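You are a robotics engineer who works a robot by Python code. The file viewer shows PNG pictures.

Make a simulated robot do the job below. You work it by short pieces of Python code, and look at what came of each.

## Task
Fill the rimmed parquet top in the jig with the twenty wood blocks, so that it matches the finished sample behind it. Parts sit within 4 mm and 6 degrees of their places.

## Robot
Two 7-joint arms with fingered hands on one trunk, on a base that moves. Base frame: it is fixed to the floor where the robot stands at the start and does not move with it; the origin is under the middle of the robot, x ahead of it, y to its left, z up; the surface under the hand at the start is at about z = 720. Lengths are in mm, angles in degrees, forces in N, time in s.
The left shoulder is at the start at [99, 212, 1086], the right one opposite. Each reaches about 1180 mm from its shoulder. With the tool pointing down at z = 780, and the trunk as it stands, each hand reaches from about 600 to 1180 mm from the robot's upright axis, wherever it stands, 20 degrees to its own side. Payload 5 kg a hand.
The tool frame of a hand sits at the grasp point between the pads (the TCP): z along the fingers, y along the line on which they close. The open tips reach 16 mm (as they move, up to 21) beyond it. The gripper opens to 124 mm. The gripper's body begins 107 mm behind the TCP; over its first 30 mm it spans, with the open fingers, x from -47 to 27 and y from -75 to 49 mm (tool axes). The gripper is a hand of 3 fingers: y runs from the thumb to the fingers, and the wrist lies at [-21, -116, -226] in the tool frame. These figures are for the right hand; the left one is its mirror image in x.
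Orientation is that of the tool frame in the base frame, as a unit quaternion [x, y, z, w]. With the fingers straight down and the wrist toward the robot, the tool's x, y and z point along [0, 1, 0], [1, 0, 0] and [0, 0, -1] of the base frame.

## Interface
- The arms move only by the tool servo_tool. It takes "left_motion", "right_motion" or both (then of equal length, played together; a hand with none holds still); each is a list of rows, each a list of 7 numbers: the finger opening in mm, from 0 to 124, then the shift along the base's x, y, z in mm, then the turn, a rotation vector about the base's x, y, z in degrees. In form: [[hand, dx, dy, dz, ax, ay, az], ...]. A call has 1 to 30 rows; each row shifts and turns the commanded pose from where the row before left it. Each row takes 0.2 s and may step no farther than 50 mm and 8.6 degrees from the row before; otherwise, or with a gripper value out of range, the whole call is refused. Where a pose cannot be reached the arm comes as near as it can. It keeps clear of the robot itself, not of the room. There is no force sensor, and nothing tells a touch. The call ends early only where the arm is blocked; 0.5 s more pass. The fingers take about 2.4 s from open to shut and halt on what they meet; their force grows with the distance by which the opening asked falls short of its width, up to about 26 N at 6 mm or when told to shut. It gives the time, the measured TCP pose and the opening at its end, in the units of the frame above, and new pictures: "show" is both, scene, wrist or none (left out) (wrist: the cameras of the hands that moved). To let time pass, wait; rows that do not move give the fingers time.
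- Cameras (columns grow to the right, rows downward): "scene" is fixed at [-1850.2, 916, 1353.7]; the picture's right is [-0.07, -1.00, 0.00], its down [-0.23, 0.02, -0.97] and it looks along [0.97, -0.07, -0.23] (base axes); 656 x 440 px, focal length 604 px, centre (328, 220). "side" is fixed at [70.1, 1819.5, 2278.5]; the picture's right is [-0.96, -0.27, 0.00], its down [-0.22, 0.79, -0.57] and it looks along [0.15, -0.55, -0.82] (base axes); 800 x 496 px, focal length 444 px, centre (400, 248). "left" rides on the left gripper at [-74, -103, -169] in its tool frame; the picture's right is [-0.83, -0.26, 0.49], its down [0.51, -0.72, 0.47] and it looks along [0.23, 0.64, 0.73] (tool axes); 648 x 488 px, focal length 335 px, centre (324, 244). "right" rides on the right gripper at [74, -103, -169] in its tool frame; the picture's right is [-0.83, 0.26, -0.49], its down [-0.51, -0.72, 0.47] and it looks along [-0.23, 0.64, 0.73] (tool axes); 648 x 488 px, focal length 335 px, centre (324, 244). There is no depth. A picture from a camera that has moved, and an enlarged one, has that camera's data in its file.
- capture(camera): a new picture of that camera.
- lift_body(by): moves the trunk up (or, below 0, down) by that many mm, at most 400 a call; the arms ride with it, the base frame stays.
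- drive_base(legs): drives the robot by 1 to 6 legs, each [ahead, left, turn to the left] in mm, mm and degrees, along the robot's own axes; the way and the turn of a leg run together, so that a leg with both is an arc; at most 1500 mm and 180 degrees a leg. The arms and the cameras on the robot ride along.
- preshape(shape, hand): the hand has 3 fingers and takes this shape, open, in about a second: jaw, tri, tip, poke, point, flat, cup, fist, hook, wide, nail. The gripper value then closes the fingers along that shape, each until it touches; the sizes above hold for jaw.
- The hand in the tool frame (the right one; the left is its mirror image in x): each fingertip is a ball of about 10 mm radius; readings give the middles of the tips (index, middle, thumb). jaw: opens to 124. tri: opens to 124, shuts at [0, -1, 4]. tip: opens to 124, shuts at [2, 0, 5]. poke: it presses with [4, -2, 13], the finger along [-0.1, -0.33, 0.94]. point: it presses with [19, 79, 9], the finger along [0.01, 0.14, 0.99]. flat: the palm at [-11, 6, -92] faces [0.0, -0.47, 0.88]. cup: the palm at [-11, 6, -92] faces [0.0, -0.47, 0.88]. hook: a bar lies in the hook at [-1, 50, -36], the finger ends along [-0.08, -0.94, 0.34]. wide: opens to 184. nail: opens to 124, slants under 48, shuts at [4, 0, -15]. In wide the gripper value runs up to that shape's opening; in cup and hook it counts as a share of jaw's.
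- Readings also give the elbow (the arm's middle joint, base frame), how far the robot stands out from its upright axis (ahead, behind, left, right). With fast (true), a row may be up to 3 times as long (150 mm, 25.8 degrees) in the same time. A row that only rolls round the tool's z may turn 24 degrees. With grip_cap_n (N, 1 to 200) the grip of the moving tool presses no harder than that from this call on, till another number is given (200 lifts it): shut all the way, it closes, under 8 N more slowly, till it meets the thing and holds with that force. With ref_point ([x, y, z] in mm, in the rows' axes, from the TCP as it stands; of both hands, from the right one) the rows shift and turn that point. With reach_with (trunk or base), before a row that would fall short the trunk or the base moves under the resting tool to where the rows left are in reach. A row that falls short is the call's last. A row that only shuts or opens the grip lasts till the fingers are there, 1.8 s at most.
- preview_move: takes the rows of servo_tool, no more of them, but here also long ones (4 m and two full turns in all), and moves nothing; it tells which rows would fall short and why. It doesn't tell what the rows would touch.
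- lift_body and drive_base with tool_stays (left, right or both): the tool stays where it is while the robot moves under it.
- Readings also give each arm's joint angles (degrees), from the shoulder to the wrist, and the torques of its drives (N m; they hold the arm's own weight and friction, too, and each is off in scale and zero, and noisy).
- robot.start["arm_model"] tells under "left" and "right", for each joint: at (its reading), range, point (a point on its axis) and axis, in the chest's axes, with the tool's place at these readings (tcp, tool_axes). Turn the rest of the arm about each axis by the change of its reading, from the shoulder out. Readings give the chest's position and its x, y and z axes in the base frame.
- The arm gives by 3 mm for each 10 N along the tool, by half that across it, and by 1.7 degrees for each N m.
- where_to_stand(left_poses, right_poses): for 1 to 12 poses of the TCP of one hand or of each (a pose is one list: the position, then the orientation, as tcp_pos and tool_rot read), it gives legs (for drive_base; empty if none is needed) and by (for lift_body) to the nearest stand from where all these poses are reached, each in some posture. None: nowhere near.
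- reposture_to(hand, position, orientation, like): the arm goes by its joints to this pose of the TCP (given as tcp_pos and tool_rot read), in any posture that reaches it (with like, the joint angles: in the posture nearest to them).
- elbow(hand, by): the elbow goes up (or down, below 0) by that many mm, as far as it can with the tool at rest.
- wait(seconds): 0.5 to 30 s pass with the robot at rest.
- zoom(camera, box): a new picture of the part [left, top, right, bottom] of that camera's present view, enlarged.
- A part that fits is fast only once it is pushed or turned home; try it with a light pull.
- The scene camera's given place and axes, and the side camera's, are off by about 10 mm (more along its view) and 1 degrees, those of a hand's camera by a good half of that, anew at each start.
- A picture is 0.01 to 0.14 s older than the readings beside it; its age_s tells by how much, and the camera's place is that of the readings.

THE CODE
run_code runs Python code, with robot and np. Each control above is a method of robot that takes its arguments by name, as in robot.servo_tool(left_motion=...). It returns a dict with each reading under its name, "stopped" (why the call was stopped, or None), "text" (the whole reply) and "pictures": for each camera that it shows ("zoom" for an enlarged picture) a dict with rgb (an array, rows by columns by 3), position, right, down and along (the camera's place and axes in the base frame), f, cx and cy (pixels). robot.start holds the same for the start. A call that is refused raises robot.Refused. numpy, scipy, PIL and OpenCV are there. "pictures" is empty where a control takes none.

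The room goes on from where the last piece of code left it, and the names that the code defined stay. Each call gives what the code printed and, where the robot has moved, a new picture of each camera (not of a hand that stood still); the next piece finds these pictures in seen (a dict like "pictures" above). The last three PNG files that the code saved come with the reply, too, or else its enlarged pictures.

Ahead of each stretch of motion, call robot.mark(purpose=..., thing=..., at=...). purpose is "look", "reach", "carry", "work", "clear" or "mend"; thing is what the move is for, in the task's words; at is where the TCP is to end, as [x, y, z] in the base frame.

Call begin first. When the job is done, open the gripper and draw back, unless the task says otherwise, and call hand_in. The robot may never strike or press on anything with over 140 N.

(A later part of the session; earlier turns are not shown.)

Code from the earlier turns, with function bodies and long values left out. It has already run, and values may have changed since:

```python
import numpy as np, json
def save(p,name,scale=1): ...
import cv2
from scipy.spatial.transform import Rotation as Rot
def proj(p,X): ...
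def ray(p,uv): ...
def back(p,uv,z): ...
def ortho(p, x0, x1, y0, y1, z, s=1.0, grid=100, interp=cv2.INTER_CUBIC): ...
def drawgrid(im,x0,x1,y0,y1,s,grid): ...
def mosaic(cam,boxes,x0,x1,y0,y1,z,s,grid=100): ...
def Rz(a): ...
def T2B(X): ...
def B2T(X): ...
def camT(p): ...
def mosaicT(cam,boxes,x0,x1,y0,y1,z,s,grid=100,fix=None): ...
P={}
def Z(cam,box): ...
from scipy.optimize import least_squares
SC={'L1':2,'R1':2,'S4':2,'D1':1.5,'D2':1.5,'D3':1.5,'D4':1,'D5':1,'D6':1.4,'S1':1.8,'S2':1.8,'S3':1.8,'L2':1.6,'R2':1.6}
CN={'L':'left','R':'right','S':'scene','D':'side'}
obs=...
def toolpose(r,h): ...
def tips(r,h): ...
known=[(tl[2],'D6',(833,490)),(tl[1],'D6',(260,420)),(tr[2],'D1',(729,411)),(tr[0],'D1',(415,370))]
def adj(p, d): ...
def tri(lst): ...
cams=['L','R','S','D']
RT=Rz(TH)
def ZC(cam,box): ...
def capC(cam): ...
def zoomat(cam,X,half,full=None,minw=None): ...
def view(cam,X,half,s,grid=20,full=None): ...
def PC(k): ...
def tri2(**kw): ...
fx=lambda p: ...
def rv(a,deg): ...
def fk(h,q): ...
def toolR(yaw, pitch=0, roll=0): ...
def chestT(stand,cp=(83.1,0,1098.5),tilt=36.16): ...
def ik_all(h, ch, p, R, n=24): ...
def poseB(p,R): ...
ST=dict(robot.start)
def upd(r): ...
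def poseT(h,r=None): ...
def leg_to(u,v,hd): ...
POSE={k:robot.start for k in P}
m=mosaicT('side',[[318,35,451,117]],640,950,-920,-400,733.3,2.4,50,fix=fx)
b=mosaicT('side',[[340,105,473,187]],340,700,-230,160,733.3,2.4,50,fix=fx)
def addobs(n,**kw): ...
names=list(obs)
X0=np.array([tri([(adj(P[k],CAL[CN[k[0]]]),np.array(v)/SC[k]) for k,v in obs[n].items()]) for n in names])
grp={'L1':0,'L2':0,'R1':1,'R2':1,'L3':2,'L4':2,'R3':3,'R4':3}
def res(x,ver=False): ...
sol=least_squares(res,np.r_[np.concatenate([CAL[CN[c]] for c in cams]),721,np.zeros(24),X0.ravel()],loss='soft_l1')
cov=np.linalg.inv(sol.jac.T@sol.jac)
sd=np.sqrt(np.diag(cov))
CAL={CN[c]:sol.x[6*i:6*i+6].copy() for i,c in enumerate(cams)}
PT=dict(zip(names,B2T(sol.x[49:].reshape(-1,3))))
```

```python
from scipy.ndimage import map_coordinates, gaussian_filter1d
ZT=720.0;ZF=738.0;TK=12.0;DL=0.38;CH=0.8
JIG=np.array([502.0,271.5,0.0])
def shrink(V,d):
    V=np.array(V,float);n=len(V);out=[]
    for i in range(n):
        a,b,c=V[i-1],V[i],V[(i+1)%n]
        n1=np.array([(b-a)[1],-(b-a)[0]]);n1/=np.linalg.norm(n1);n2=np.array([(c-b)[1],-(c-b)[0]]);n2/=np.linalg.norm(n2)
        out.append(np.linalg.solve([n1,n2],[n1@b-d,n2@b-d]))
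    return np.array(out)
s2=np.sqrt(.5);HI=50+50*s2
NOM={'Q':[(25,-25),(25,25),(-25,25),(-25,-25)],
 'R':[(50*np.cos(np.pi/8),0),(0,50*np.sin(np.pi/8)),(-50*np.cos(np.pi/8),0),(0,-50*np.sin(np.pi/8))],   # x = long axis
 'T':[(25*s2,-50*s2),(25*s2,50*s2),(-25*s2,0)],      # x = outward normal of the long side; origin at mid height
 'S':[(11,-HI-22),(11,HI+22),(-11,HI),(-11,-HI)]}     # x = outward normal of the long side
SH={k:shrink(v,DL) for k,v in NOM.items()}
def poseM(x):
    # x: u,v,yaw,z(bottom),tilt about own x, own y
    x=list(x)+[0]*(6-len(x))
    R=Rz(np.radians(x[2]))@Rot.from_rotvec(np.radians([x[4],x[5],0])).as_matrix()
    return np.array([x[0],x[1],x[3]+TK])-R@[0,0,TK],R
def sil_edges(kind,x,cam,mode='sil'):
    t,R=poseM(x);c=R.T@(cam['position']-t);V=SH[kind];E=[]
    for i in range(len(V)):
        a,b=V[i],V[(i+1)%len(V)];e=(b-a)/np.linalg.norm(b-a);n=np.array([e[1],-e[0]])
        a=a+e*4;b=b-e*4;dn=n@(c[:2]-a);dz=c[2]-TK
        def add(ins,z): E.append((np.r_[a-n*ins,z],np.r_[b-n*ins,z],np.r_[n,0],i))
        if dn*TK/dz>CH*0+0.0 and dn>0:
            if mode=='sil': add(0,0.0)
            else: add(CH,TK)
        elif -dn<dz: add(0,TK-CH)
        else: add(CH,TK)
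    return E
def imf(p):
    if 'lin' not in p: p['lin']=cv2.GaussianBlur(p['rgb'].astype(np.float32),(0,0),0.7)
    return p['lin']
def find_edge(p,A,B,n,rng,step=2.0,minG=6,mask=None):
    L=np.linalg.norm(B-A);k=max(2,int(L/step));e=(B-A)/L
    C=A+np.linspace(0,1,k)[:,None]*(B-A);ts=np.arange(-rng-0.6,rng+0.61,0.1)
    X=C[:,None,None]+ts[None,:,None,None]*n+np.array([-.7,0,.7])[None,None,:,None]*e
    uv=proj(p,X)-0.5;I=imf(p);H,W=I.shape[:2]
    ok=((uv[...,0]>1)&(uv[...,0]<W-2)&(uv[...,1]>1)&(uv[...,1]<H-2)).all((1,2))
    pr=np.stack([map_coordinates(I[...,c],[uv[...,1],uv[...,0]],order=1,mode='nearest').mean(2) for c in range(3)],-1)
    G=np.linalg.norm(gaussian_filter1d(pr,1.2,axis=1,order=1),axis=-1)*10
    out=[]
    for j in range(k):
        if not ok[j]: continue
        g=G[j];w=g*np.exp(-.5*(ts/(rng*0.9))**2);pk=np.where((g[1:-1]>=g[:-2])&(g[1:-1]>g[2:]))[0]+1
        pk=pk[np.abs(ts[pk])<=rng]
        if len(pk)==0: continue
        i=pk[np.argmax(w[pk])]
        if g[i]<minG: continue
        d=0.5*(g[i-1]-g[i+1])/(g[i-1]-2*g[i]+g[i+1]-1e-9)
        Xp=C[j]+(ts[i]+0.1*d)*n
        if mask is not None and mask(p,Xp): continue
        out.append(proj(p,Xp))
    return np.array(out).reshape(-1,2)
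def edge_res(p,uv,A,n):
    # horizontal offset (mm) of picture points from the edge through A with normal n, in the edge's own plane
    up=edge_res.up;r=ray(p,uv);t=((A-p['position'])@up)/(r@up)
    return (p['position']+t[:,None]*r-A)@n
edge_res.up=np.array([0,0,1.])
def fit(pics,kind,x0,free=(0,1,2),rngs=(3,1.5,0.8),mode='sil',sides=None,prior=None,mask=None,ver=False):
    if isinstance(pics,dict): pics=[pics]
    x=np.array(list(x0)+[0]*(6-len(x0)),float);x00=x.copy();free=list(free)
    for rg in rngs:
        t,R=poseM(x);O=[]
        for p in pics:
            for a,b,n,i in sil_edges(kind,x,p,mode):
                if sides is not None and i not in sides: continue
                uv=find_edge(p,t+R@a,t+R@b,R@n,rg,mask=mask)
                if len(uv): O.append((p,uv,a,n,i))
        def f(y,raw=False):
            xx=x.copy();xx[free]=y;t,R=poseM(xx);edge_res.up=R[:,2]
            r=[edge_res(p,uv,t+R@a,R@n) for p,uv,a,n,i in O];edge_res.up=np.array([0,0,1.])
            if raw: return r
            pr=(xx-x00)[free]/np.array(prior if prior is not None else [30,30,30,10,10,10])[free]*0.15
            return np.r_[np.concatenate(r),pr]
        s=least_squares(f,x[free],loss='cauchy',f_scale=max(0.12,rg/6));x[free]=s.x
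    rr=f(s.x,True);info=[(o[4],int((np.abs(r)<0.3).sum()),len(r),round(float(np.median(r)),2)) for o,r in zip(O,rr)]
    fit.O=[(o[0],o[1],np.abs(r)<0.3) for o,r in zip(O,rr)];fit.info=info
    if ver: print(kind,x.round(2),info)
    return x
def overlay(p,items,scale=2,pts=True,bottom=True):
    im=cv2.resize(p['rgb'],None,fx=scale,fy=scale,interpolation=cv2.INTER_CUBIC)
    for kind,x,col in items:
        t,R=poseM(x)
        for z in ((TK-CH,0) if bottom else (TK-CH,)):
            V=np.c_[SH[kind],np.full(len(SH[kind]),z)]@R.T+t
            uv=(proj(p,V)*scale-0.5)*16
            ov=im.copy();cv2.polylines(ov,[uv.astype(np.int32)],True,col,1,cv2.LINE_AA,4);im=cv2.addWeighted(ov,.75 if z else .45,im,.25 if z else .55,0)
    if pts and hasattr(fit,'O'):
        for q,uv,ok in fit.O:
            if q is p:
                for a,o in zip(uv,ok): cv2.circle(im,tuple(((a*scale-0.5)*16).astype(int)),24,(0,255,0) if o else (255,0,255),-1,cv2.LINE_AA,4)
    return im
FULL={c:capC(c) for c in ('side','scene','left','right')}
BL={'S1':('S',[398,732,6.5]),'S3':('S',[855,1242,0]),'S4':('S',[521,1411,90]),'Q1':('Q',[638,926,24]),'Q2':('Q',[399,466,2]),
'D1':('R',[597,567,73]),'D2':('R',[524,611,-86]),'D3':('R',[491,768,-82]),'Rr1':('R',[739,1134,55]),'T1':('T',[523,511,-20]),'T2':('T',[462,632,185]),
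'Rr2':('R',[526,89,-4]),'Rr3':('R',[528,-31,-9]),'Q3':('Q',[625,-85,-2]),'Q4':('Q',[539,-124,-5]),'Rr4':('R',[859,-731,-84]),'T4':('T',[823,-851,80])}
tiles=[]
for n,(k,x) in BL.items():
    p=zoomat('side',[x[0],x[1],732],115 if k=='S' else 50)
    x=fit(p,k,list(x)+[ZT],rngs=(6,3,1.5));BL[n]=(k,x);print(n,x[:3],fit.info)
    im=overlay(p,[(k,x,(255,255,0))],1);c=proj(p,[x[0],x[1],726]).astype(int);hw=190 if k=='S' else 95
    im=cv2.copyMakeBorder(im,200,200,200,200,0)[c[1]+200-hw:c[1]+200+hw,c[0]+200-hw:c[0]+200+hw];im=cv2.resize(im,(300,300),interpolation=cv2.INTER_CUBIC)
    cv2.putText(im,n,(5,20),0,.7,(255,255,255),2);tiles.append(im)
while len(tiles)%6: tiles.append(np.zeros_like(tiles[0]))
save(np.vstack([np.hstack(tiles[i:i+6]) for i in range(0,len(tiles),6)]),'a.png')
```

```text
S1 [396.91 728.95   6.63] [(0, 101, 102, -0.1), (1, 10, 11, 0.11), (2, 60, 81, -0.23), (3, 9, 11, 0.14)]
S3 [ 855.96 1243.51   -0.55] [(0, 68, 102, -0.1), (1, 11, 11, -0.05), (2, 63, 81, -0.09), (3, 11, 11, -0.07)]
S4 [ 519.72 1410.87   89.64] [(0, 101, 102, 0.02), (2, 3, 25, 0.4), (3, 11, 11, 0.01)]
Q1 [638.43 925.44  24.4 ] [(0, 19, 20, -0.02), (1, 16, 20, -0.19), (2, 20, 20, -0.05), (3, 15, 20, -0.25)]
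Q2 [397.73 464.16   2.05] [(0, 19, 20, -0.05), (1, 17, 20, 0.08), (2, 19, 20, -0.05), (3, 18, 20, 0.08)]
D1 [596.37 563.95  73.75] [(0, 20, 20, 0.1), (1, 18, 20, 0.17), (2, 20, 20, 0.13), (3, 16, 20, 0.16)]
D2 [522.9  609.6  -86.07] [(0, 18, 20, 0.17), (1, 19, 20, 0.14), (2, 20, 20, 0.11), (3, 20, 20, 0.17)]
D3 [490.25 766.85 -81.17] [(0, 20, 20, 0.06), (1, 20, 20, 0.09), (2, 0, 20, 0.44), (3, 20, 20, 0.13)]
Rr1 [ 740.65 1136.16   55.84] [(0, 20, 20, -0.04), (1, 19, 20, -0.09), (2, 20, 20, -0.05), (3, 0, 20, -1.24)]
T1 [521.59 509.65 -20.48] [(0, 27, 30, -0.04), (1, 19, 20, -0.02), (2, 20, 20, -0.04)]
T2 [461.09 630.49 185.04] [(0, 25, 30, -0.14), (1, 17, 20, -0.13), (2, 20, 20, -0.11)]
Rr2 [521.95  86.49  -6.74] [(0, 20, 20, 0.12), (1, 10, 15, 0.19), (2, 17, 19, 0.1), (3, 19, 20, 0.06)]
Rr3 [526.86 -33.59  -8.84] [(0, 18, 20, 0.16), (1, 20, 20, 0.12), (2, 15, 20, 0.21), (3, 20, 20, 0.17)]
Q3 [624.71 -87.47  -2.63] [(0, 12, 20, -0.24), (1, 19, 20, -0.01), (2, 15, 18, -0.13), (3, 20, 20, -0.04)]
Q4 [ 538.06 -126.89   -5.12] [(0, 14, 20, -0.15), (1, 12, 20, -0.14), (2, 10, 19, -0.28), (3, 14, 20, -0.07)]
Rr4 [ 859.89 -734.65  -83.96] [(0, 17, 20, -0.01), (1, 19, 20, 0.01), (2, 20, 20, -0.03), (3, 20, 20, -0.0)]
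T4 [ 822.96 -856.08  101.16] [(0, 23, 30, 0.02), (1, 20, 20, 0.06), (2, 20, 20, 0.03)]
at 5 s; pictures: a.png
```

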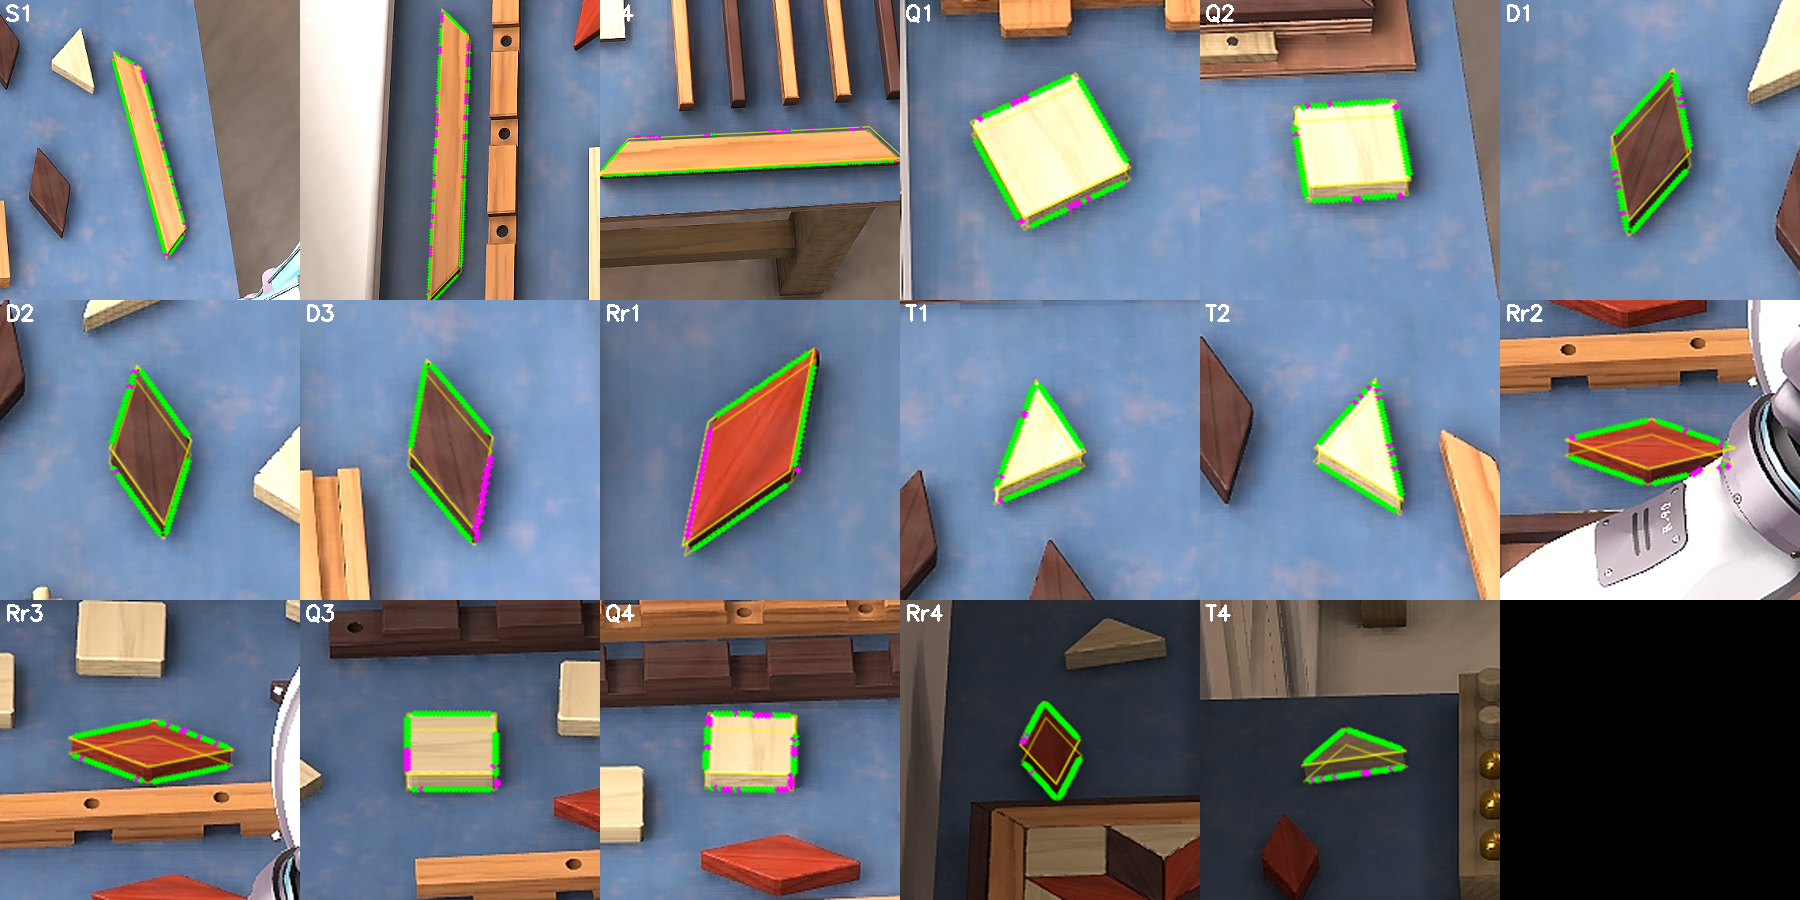

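```python
def vec(h,r=None):
    p,R=poseT(h,r); y=R[:,1]; yaw=np.degrees(np.arctan2(y[1],y[0]));pit=np.degrees(np.arcsin(y[2]))
    M=toolR(yaw,pit).T@R; roll=np.degrees(np.arctan2(M[0,2],M[0,0]))
    yaw=YAW[h]+((yaw-YAW[h]+180)%360-180)
    return np.r_[p,yaw,pit,roll]
YAW={'left':0.,'right':0.};GAP={'left':124.,'right':124.}
def W6(w): return np.array(list(w)+[0]*(6-len(w)),float)
def chaikin(Pn,n=3,cut=None):
    Pn=np.array(Pn,float)
    for _ in range(n):
        if len(Pn)<3: break
        Q=[Pn[0]]
        for i in range(1,len(Pn)-1):
            a,b,c=Pn[i-1],Pn[i],Pn[i+1]
            fa=.25 if i>1 else .45; fc=.25 if i<len(Pn)-2 else .45
            if cut:
                fa=min(fa,cut/max(1e-6,np.linalg.norm((a-b)[:3])));fc=min(fc,cut/max(1e-6,np.linalg.norm((c-b)[:3])))
            Q+=[b+(a-b)*fa,b+(c-b)*fc]
        Pn=np.array(Q+[Pn[-1]]); cut=cut and cut/2
    return Pn
def sample(h,wps,n=None,vmax=46,amax=7.8,cut=None,start=None):
    Pn=chaikin([vec(h) if start is None else start]+[W6(w) for w in wps],cut=cut)
    d=np.diff(Pn,axis=0);c=np.maximum(np.linalg.norm(d[:,:3],axis=1)/vmax,np.linalg.norm(d[:,3:],axis=1)/amax)+1e-9
    s=np.r_[0,np.cumsum(c)];S=s[-1]
    def prof(n):
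        w=np.ones(n);ramp=[.35,.7]
        for i,a in enumerate(ramp):
            if i<n: w[i]=min(w[i],a);w[n-1-i]=min(w[n-1-i],a*0.85)
        return w
    if n is None:
        n=1
        while prof(n).sum()<S: n+=1
    w=prof(n);t=np.r_[0,np.cumsum(w)]/w.sum()*S
    return np.stack([np.interp(t,s,Pn[:,j]) for j in range(6)],1)
def rows_of(Q,gap):
    gap=np.broadcast_to(np.array(gap,float),(len(Q)-1,));out=[]
    for a,b,g in zip(Q[:-1],Q[1:],gap):
        dR=RT@toolR(*b[3:])@toolR(*a[3:]).T@RT.T
        out.append([float(g)]+[float(x) for x in T2B(b[:3]-a[:3])]+[float(x) for x in np.degrees(Rot.from_matrix(dR).as_rotvec())])
    return out
def plan(**kw):
    # kw: hand=(waypoints,gap[,opts])
    opt={h:(v[2] if len(v)>2 else {}) for h,v in kw.items()}
    n=max(len(sample(h,v[0],**opt[h]))-1 for h,v in kw.items());out={}
    for h,v in kw.items():
        o=dict(opt[h]);o['n']=n;Q=sample(h,v[0],**o);out[h]=(Q,rows_of(Q,GAP[h] if v[1] is None else v[1]))
    return out
def preview(pl):
    r=robot.preview_move(**{h+'_motion':v[1][:30] for h,v in pl.items()});print(len(list(pl.values())[0][1]),'rows:',r['text'][:900])
def status(*hs):
    for h in hs or ('left','right'): print(h,vec(h).round(2),'gap',ST[h+'_finger_gap'],'q',ST[h+'_joint angles'],'elbow',B2T(ST[h+'_elbow']).round(),'tips',ST[h+'_fingertips'])
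def run(pl,**kw):
    n=len(list(pl.values())[0][1])
    for i in range(0,n,30):
        r=upd(robot.servo_tool(**{h+'_motion':v[1][i:i+30] for h,v in pl.items()},**kw))
        if r['stopped']: break
    for h,v in pl.items(): YAW[h]=v[0][-1][3];GAP[h]=v[1][-1][0]
    extra=[l for l in r['text'].split('\n') if not any(l.startswith(k) for k in list(ST)+['clock'])]
    if extra: print(extra)
    status(*pl);return r
def mark(purpose,thing,p): robot.mark(purpose=purpose,thing=thing,at=[round(float(a),1) for a in T2B(np.array(p[:3],float))])
pl=plan(right=([[420,715,870,5],[397,729,785,6.6]],36),left=([[490,1370,900,75],[507,1411,795,90]],36))
preview(pl)
```

```text
15 rows: every row is in reach
left fingertips at the last pose, as now bent (base frame): [[9.0, 1569.0, 791.0], [-15.0, 1561.0, 790.0], [47.0, 1431.0, 793.0]]
right fingertips at the last pose, as now bent (base frame): [[200.0, 856.0, 781.0], [212.0, 834.0, 780.0], [75.0, 786.0, 783.0]]
at 5 s; pictures: scene, side
```

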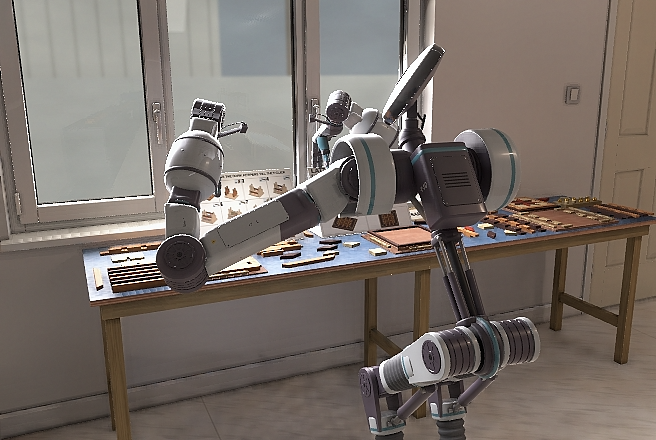

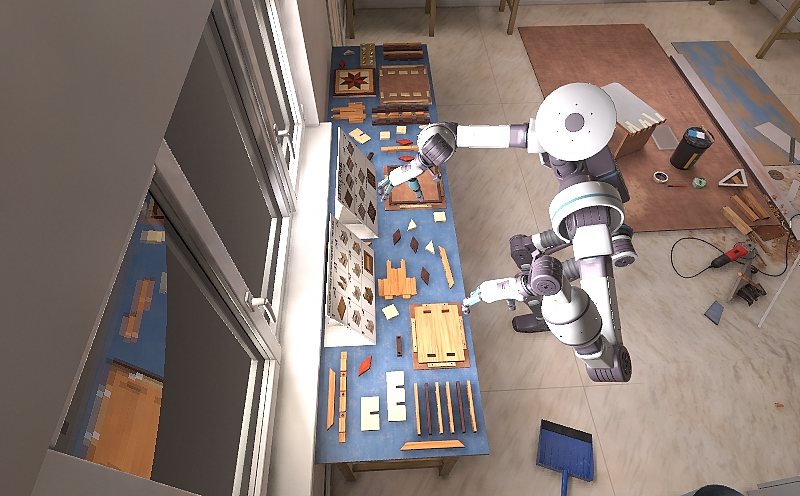

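```python
mark('reach','border strips',[397,729,785])
r=run(pl)
print(ST['chest position'],ST['trunk travel left (down, up)'])
```

```text
right [395.63 727.7  783.8    6.31   0.22  -0.13] gap 35.1 q [111.6, 12.9, -88.6, 124.3, 39.8, -101.4, 94.3] elbow [375. 260. 966.] tips [[8.1, 27.3, 4.5], [-14.8, 27.3, 4.0], [0.0, -28.8, 4.3]]
left [ 504.59 1409.89  796.3    90.26   -0.09    0.13] gap 36.6 q [-0.1, 99.1, 19.2, 82.2, 61.9, -76.9, 99.0] elbow [  61. 1252. 1138.] tips [[-8.4, 28.2, 3.8], [15.1, 28.0, 5.0], [0.3, -28.4, 3.1]]
[-263.3, 520.4, 1098.2] [-275.0, 288.0]
at 9 s; pictures: scene, right, left, side
```

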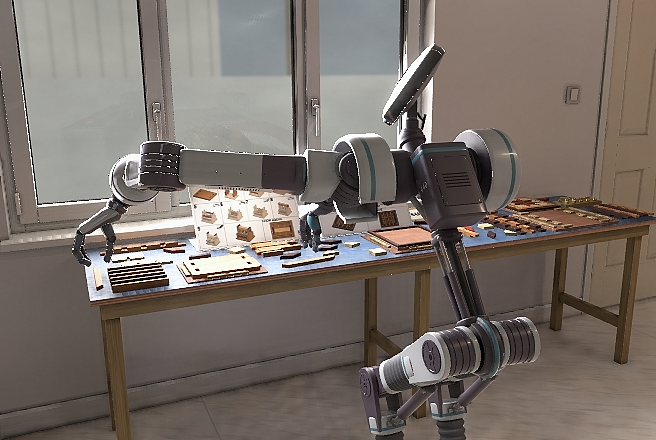

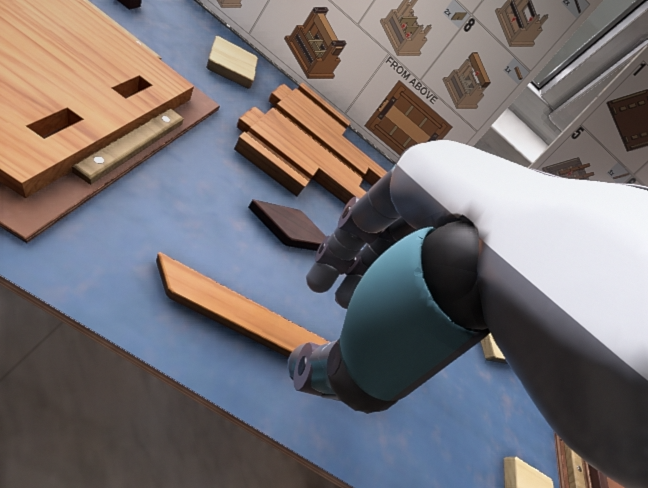

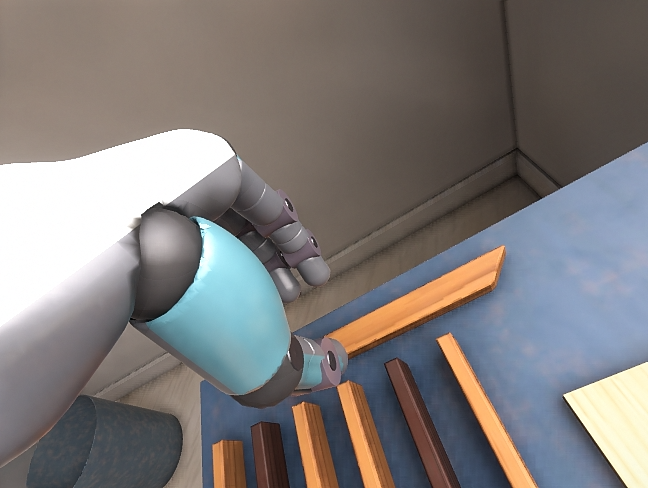

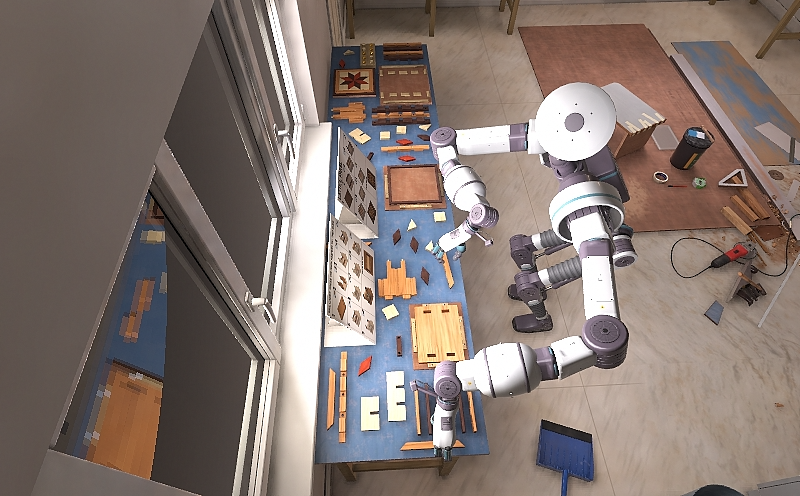

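```python
def refull(*cs):
    for c in cs: FULL[c]=capC(c)
refull('left','right')
pr=ZC('right',[130,215,380,403]);plf=ZC('left',[280,215,530,403])
xr=fit(pr,'S',BL['S1'][1],rngs=(4,2,1),ver=True);a=overlay(pr,[('S',xr,(255,255,0))],1.4)
xl=fit(plf,'S',[519.7,1410,89.6,ZT],rngs=(4,2,1),ver=True);b=overlay(plf,[('S',xl,(255,255,0))],1.4)
save(np.hstack([a,b]),'a.png')
ps=ZC('scene',[45,200,155,274]);
def tipsT(h):
    p,R=poseT(h);return p+np.array(ST[h+'_fingertips'])@R.T
def drawtips(im,p,h,scale):
    for X in tipsT(h):
        c=proj(p,X)*scale;rr=10*p['f']/np.linalg.norm(X-p['position'])*scale
        cv2.circle(im,tuple((c*16).astype(int)),int(rr*16),(255,255,0),1,cv2.LINE_AA,4)
    return im
im=cv2.resize(ps['rgb'],None,fx=2.2,fy=2.2,interpolation=cv2.INTER_CUBIC);save(drawtips(im,ps,'left',2.2),'b.png')
p1=ZC('right',[270,235,378,316]);p2=ZC('left',[250,235,358,316])
save(np.hstack([drawtips(cv2.resize(p['rgb'],None,fx=1.4,fy=1.4),p,h,1.4) for p,h in((p1,'right'),(p2,'left'))]),'c.png')
```

```text
S [397.99 728.2    6.6  720.     0.     0.  ] [(0, 70, 72, 0.07), (1, 11, 11, -0.0), (2, 53, 60, 0.23)]
S [ 524.19 1413.35   89.52  720.      0.      0.  ] [(0, 77, 86, 0.1), (2, 65, 73, 0.18), (3, 11, 11, 0.0)]
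at 9 s; pictures: a.png, b.png, c.png
```

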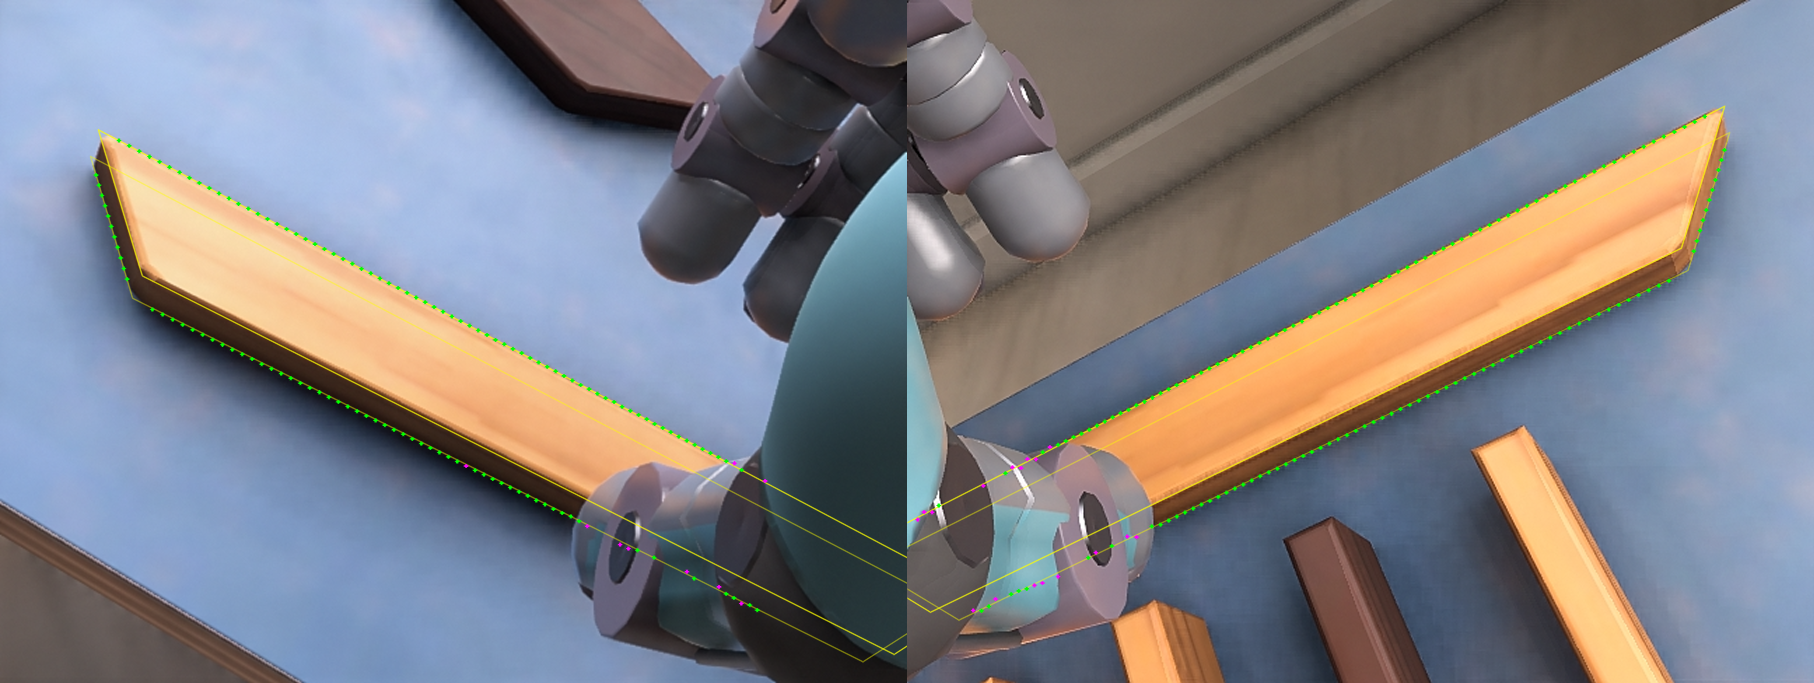

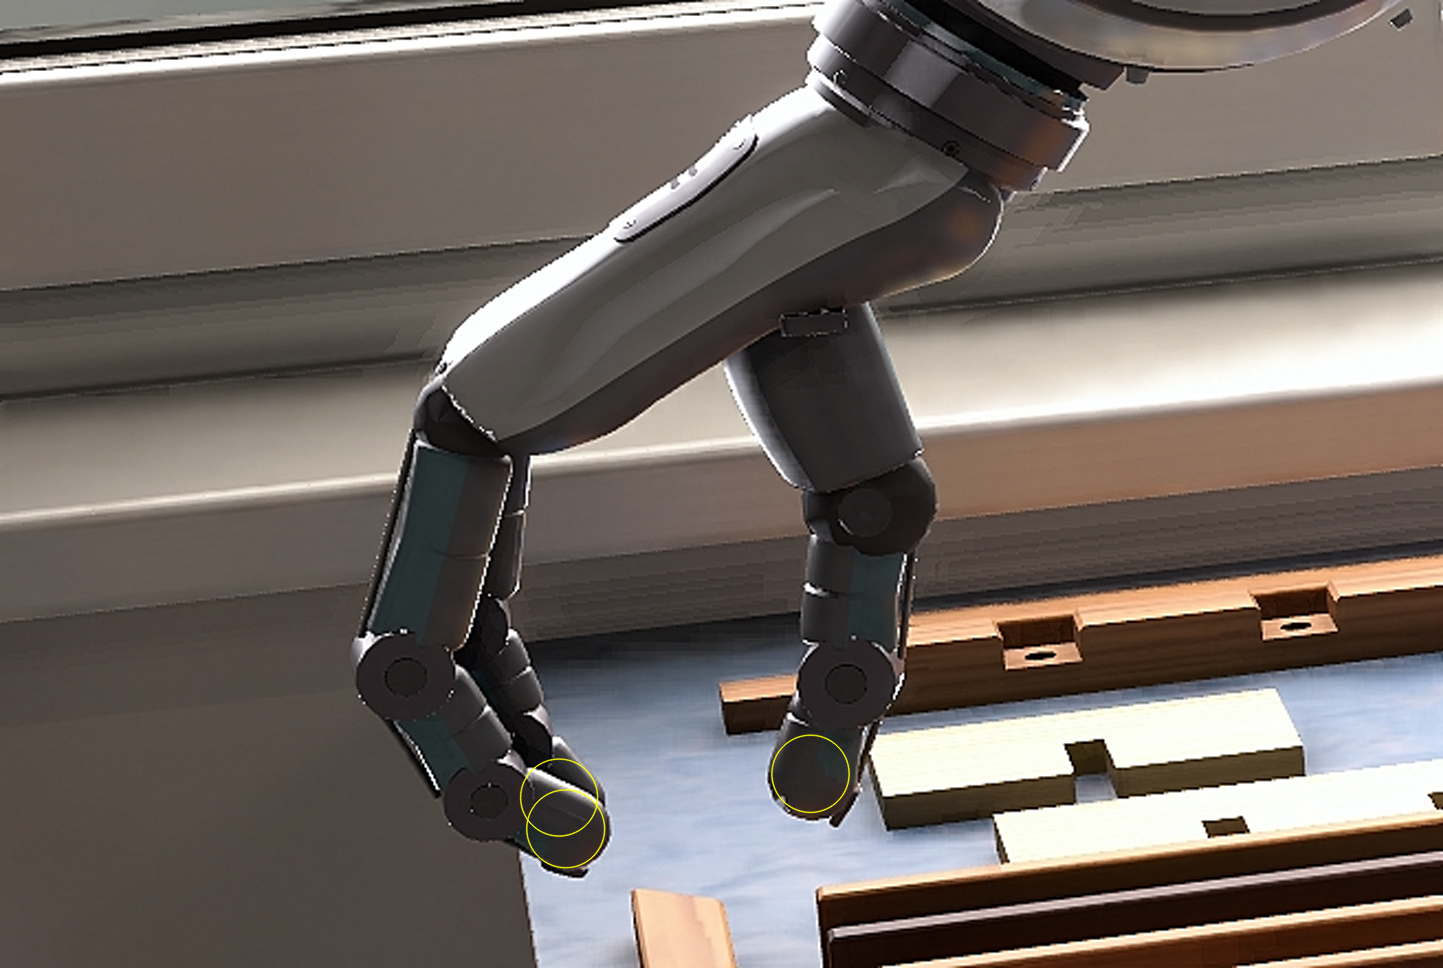

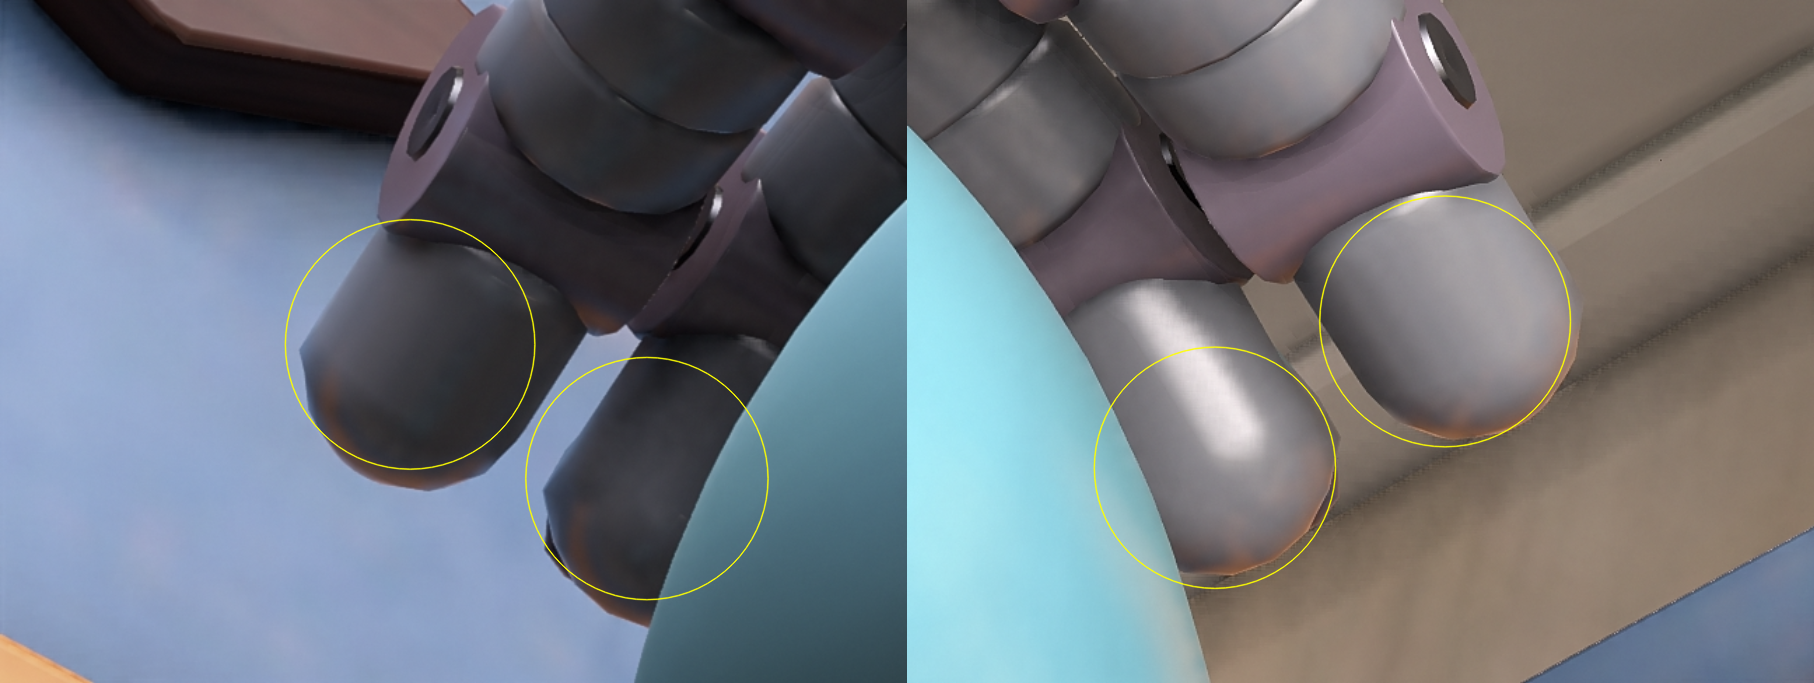

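```python
def mk(praw,cam,shot):
    q=camT(praw);raw={k:np.array(q[k],float) if k in('position','right','down','along') else q[k] for k in('position','right','down','along','f','cx','cy')}
    q=adj(q,CAL[cam]);q.update(raw=raw,cam=cam,shot=(cam,shot) if cam in('left','right') else None);return q
def recal(p):
    q=adj(p['raw'],CAL[p['cam']])
    for k in('position','right','down','along'): p[k]=q[k]
    return p
def ZC(cam,box): return mk(Z(cam,box),cam,ST['clock'])
def capC(cam): return mk(robot.capture(camera=cam)['pictures'][cam],cam,ST['clock'])
PP={k:mk(P[k],CN[k[0]],POSE[k]['clock']) for k in SC}
EOBS=[];OBJ={};BALL=[]
def lite(p): return dict(raw=p['raw'],cam=p['cam'],shot=p['shot'])
def line2(uv):
    c=uv.mean(0);d=np.linalg.svd(uv-c)[2][0];t=(uv-c)@d
    return np.array([c+d*np.percentile(t,12),c+d*np.percentile(t,88)])
def record(name,kind,x,minn=6):
    OBJ[name]=(kind,np.array(x,float));t,R=poseM(x)
    for (p,uv,ok),inf in zip(fit.O,fit.info):
        if ok.sum()>=minn and ok.mean()>0.4:
            a,b,n,i=[e for e in sil_edges(kind,x,p) if e[3]==inf[0]][0]
            EOBS.append((lite(p),name,a,n,line2(uv[ok])))
def ball(p,h,i,pts,scale):
    r=ray(p['raw'],np.array(pts,float)/scale);BALL.append((lite(p),tipsT(h)[i],np.array(pts,float)/scale))
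refull('left','right','side','scene')
# side views of the blocks
for n,(k,x) in list(BL.items()):
    if n in('S1','S4'): p=PP['D4' if n=='S1' else 'D5'];x0=x if n=='S1' else [523,1411,89.6,ZT]
    elif n in('D1','D2','D3','T1','T2','Q1','Q2','S3','Rr1'): p=zoomat('side',[x[0],x[1],732],115 if k=='S' else 50);x0=x
    else: continue
    x=fit(p,k,x0,rngs=(3,1.5,1.2));BL[n]=(k,x);record(n,k,x);print(n,x[:3],fit.info)
for n,keys in(('D1',['R3','L4']),('D2',['L4']),('D3',['L3','L4']),('Q1',['L3']),('S1',['L3'])):
    for key in keys:
        x=fit(PP[key],BL[n][0],BL[n][1],rngs=(3,1.5,.8));record(n,BL[n][0],x);print(n,key,x[:3],fit.info)
pr=ZC('right',[130,215,380,403]);plf=ZC('left',[280,215,530,403]);pq=ZC('right',[180,20,340,140]);pd=ZC('right',[230,180,338,261])
for n,p,x0 in(('S1',pr,xr),('S4',plf,xl),('Q1',pq,BL['Q1'][1]),('D3',pd,BL['D3'][1])):
    x=fit(p,BL[n][0],x0,rngs=(3,1.5,.8));record(n,BL[n][0],x);print(n,p['cam'],x[:3],fit.info)
p1=ZC('right',[270,235,378,316]);p2=ZC('left',[250,235,358,316])
ball(p1,'right',0,[(300,348),(307,402),(345,458),(385,483),(428,490),(485,474),(515,443)],1.4)
ball(p1,'right',1,[(543,492),(549,548),(580,588),(612,614),(645,626)],1.4)
ball(p2,'left',0,[(x-907,y) for x,y in[(1583,318),(1576,360),(1550,402),(1505,431),(1462,439),(1415,428),(1372,398)]],1.4)
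ball(p2,'left',1,[(x-907,y) for x,y in[(1340,440),(1333,485),(1308,535),(1265,565),(1220,574),(1182,570)]],1.4)
pc=ZC('right',[0,60,240,250]);save(pc,'a.png',2);PP['R5']=pc
```

```text
S1 [397.03 729.04   6.74] [(0, 38, 91, -0.35), (1, 9, 11, 0.14), (2, 71, 81, -0.18), (3, 4, 11, 0.49)]
S3 [ 855.93 1243.51   -0.54] [(0, 64, 102, -0.07), (1, 11, 11, -0.07), (2, 81, 81, -0.01), (3, 11, 11, -0.12)]
S4 [ 523.9  1410.77   89.58] [(0, 80, 102, -0.01), (1, 9, 11, 0.01), (2, 25, 32, -0.03)]
Q1 [638.43 925.43  24.39] [(0, 19, 20, -0.03), (1, 16, 20, -0.18), (2, 20, 20, -0.06), (3, 15, 20, -0.22)]
Q2 [397.76 464.11   1.95] [(0, 19, 20, -0.12), (1, 18, 20, 0.02), (2, 19, 20, -0.14), (3, 20, 20, 0.02)]
D1 [596.36 564.    73.71] [(0, 20, 20, 0.07), (1, 18, 20, 0.17), (2, 19, 20, 0.12), (3, 17, 20, 0.12)]
D2 [522.89 609.64 -86.11] [(0, 18, 20, 0.19), (1, 20, 20, 0.12), (2, 20, 20, 0.11), (3, 20, 20, 0.13)]
D3 [490.25 766.85 -81.16] [(0, 20, 20, 0.05), (1, 20, 20, 0.09), (2, 0, 20, 0.41), (3, 20, 20, 0.13)]
Rr1 [ 740.81 1136.29   55.71] [(0, 20, 20, 0.0), (1, 19, 19, -0.06), (2, 20, 20, -0.0), (3, 0, 11, -1.3)]
T1 [521.67 509.72 -20.44] [(0, 25, 30, -0.12), (1, 19, 20, -0.08), (2, 20, 20, -0.11)]
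T2 [461.03 630.52 185.34] [(0, 23, 26, -0.11), (1, 16, 20, -0.12), (2, 15, 18, -0.14)]
D1 R3 [597.31 564.61  73.81] [(0, 20, 20, 0.07), (1, 19, 20, 0.1), (2, 20, 20, 0.1), (3, 20, 20, 0.09)]
D1 L4 [597.44 564.13  74.05] [(0, 20, 20, 0.01), (1, 5, 5, 0.22), (2, 1, 10, 0.38), (3, 19, 20, 0.03)]
D2 L4 [523.87 609.57 -85.91] [(0, 5, 5, 0.12), (1, 20, 20, -0.0), (2, 15, 15, 0.03)]
D3 L3 [490.89 767.35 -81.17] [(0, 4, 5, 0.28), (1, 20, 20, 0.05), (2, 20, 20, 0.02), (3, 15, 17, 0.07)]
D3 L4 [491.25 766.86 -81.3 ] [(0, 20, 20, 0.0), (1, 10, 10, 0.08), (3, 15, 16, 0.04)]
Q1 L3 [639.05 926.08  25.34] [(0, 9, 19, 0.4), (1, 7, 20, 0.32), (2, 9, 16, 0.23), (3, 14, 20, 0.1)]
S1 L3 [397.69 729.01   6.68] [(0, 39, 39, 0.04), (1, 11, 11, 0.0), (2, 12, 18, 0.28)]
S1 right [398.01 728.22   6.6 ] [(0, 71, 72, 0.05), (1, 11, 11, -0.0), (2, 49, 58, 0.24)]
S4 left [ 524.21 1413.34   89.54] [(0, 75, 85, 0.1), (2, 65, 70, 0.18), (3, 11, 11, -0.0)]
Q1 right [638.34 924.64  24.38] [(0, 20, 20, -0.01), (1, 20, 20, -0.0), (2, 4, 19, -0.2), (3, 17, 20, -0.01)]
D3 right [491.01 766.62 -80.84] [(0, 15, 15, 0.08), (1, 20, 20, 0.04), (2, 20, 20, 0.05), (3, 13, 19, 0.17)]
at 9 s; pictures: a.png
```

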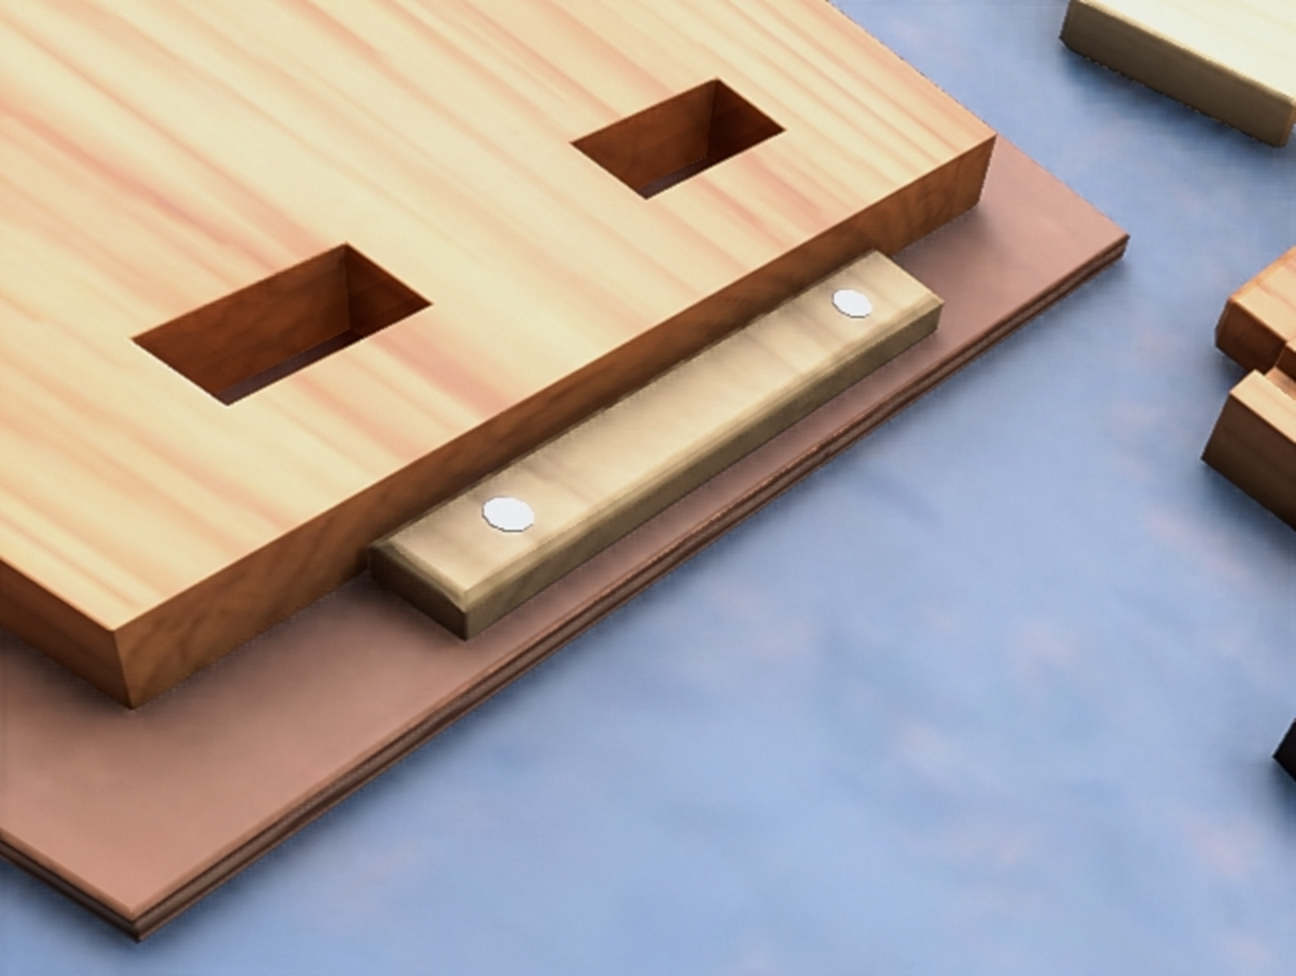

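```python
SC['R5']=2
obs['iTL'].pop('D3',None);obs['iBR'].pop('D3',None)
addobs('cFR',R5=(133,917));addobs('cBR',R5=(1130,236))
for n,a,b in[('bFR',(116,631),(852,513)),('bBR',(996,136),(556,179)),('sc1',(509,513),(776,397)),('sc2',(852,303),(651,258)),('m1',(131,340),(697,482)),('m2',(227,405),(732,462)),('m3',(433,302),(677,395)),('m4',(346,242),(641,415)),('m5',(570,143),(577,334)),('m6',(646,199),(608,316)),('m7',(785,129),(564,260)),('m8',(718,77),(531,279))]: addobs(n,R5=a,L3=b)
from scipy.sparse import lil_matrix
CAMS=['left','right','scene','side'];DZ=0.0;RB=9.5
def bundle(ver=True,sp=(0.25,0.06)):
    global DZ,RB,SHOT
    names=list(obs);onames=list(OBJ)
    shots=sorted({p['shot'] for p in list(PP.values())+[e[0] for e in EOBS] if p['shot']})
    X0=np.array([tri([(recal(PP[k]),np.array(v)/SC[k]) for k,v in obs[n].items()]) for n in names])
    i_s=26;i_x=i_s+6*len(shots);i_o=i_x+3*len(names)
    x0=np.r_[np.concatenate([CAL[c] for c in CAMS]),DZ,RB,np.zeros(6*len(shots)),X0.ravel(),np.concatenate([OBJ[n][1][:3] for n in onames])]
    def cidx(p,sh=True):
        i=CAMS.index(p['cam'])*6;l=list(range(i,i+6))
        if p['shot'] and sh: j=i_s+6*shots.index(p['shot']);l+=list(range(j,j+6))
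        return l
    def f(x,dep=None,lab=None):
        r=[];cache={}
        def cam(p,sh=True):
            k=(id(p['raw']),sh)
            if k not in cache:
                l=cidx(p,sh);d=x[l[:6]].copy()
                if len(l)>6:
                    e=x[l[6:]];w=np.radians(e[3:]);d+=np.r_[e[:3]+np.cross(w,[-5,-43,-206]),e[3:]]
                cache[k]=adj(p['raw'],d)
            return cache[k]
        def add(v,idx,name):
            v=np.atleast_1d(v);r.append(v)
            if dep is not None: dep.extend([idx]*len(v));lab.extend([name]*len(v))
        for j,n in enumerate(names):
            ix=list(range(i_x+3*j,i_x+3*j+3));Xi=x[ix]
            for k,v in obs[n].items(): add((proj(cam(PP[k]),Xi)*SC[k]-v)/1.3,ix+cidx(PP[k]),n+k)
            if n.startswith('t_'): add((Xi[2]-ZT-x[24])/0.5,ix+[24],n)
        for p,n,a,nn,uv in EOBS:
            j=onames.index(n);ix=list(range(i_o+3*j,i_o+3*j+3));t,R=poseM(np.r_[x[ix],OBJ[n][1][3]+x[24]])
            add(edge_res(cam(p),uv,t+R@a,R@nn)/(0.15 if p['shot'] else 0.3),ix+[24]+cidx(p),n+p['cam'])
        for p,X,pts in BALL:
            q=cam(p,False);rr=ray(q,pts);rr/=np.linalg.norm(rr,axis=1)[:,None]
            add((np.linalg.norm(np.cross(X-q['position'],rr),axis=1)-x[25])/1.0,cidx(p,False)+[25],'ball'+p['cam'])
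        for i,c in enumerate(CAMS):
            s=np.array([4]*3+[.4]*3 if i<2 else [10]*3+[.8]*3)
            add(x[6*i:6*i+6]/s,list(range(6*i,6*i+6)),'prior')
        for i in range(len(shots)): add(x[i_s+6*i:i_s+6*i+6]/np.repeat(sp,3),list(range(i_s+6*i,i_s+6*i+6)),'shot')
        add(x[24]/2,[24],'z');add((x[25]-9.6)/0.4,[25],'rb')
        return np.concatenate(r)
    dep=[];lab=[];r0=f(x0,dep,lab);S=lil_matrix((len(r0),len(x0)),dtype=int)
    for i,d in enumerate(dep): S[i,d]=1
    from scipy.optimize._numdiff import approx_derivative,group_columns
    g=group_columns(S);x=x0.copy()
    for it in range(8):
        r=f(x);J=approx_derivative(f,x,method='2-point',abs_step=1e-4,sparsity=(S,g)).toarray()
        w=1/np.sqrt(1+(r/2)**2);w[[l in('prior','shot') for l in lab]]=1
        A=J*w[:,None];H=A.T@A+1e-4*np.eye(len(x));x=x-np.linalg.solve(H,A.T@(r*w))
    sd=np.sqrt(np.diag(np.linalg.inv(H)));r=f(x)
    for i,c in enumerate(CAMS):
        CAL[c]=x[6*i:6*i+6].copy()
        if ver: print(c,CAL[c],sd[6*i:6*i+6])
    DZ,RB=x[24],x[25];SHOT={s:x[i_s+6*i:i_s+6*i+6] for i,s in enumerate(shots)}
    if ver:
        print('dz',round(DZ,2),round(sd[24],2),'rb',round(RB,2),'rms',np.sqrt(np.mean(r**2)).round(2));print([(l,round(float(a),1)) for l,a in zip(lab,r) if abs(a)>3.5])
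        for s,v in SHOT.items(): print(s,v)
    bundle.PT=dict(zip(names,x[i_x:i_o].reshape(-1,3)));bundle.OB=dict(zip(onames,x[i_o:].reshape(-1,3)))
    for p in list(PP.values())+list(FULL.values()): recal(p)
bundle()
for n in ('rimBR','rimBL','rimFL','sBL','sBR','sLB'): print(n,bundle.PT[n])
print(bundle.OB)
```

```text
left [-0.71  0.09 -0.98 -0.37  0.28 -0.43] [0.57 0.53 0.74 0.07 0.08 0.05]
right [ 5.05 -2.12 -1.73  0.2   0.18 -0.12] [0.54 0.52 0.74 0.06 0.08 0.05]
scene [-3.98 -2.88 -5.94 -0.33  0.36  0.6 ] [3.22 4.31 2.56 0.1  0.08 0.08]
side [ 8.52 -1.32 -8.35  0.02  0.03 -0.24] [3.   1.9  1.21 0.05 0.09 0.06]
dz 2.7 0.83 rb 9.85 rms 0.54
[]
('left', 0.0) [-0.07  0.09 -0.01 -0.04 -0.02 -0.  ]
('left', 5.1) [ 0.04 -0.06  0.03  0.03  0.02  0.  ]
('left', 8.6) [ 0.06 -0.05 -0.03  0.    0.   -0.01]
('right', 0.0) [-0.01 -0.12  0.07  0.06 -0.01 -0.02]
('right', 5.1) [ 0.01  0.43  0.04 -0.11 -0.   -0.01]
('right', 8.6) [-0.   -0.22 -0.13  0.06  0.01  0.03]
rimBR [622.29 152.8  748.76]
rimBL [622.07 392.87 747.7 ]
rimFL [382.26 392.74 747.87]
sBL [630.59 323.84 735.93]
sBR [630.82 221.53 735.99]
sLB [552.89 401.51 736.2 ]
{'S1': array([397.16, 730.56,   6.73]), 'S3': array([ 854.67, 1245.14,   -0.47]), 'S4': array([ 523.05, 1411.73,   89.6 ]), 'Q1': array([637.83, 927.39,  24.69]), 'Q2': array([398.18, 466.41,   1.99]), 'D1': array([596.39, 566.54,  73.85]), 'D2': array([522.97, 611.92, -86.03]), 'D3': array([490.17, 769.07, -80.87]), 'Rr1': array([ 739.92, 1138.05,   55.7 ]), 'T1': array([521.84, 512.07, -20.38]), 'T2': array([461.14, 632.64, 185.35])}
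at 9 s; pictures: none, as the robot has not moved
```

```python
ZT=722.3;ZF=ZT+18;JIG=np.array([502.2,272.8,0.0])
for n in OBJ: OBJ[n][1][3]=ZT
for n,v in bundle.OB.items(): BL[n]=(BL[n][0],np.r_[v,ZT,0,0])
recal(plf)
for z in (745,752):
    print(z,[back(plf,np.array([x-907,y])/1.4,z).round(1) for x,y in[(1471,450),(1524,426),(1283,541),(1333,516),(1113,622),(1156,600)]])
q=recal(PP['S1']);print(tri([(q,np.array([153,470])/1.8),(plf,np.array([1471-907,450])/1.4)]))
p=zoomat('left',[500,1385,740],70);save(ortho(p,430,580,1330,1450,752,6,10),'a.png')
```

```text
745 [array([ 558.9, 1380.4,  745. ]), array([ 568.8, 1380.3,  745. ]), array([ 521.4, 1380.1,  745. ]), array([ 531.7, 1380.3,  745. ]), array([ 484.8, 1380. ,  745. ]), array([ 494.4, 1380.2,  745. ])]
752 [array([ 559.6, 1378.1,  752. ]), array([ 569.2, 1378. ,  752. ]), array([ 523.3, 1377.8,  752. ]), array([ 533.3, 1378. ,  752. ]), array([ 487.9, 1377.7,  752. ]), array([ 497.2, 1377.9,  752. ])]
[ 559.26 1380.3   747.82]
at 9 s; pictures: a.png
```

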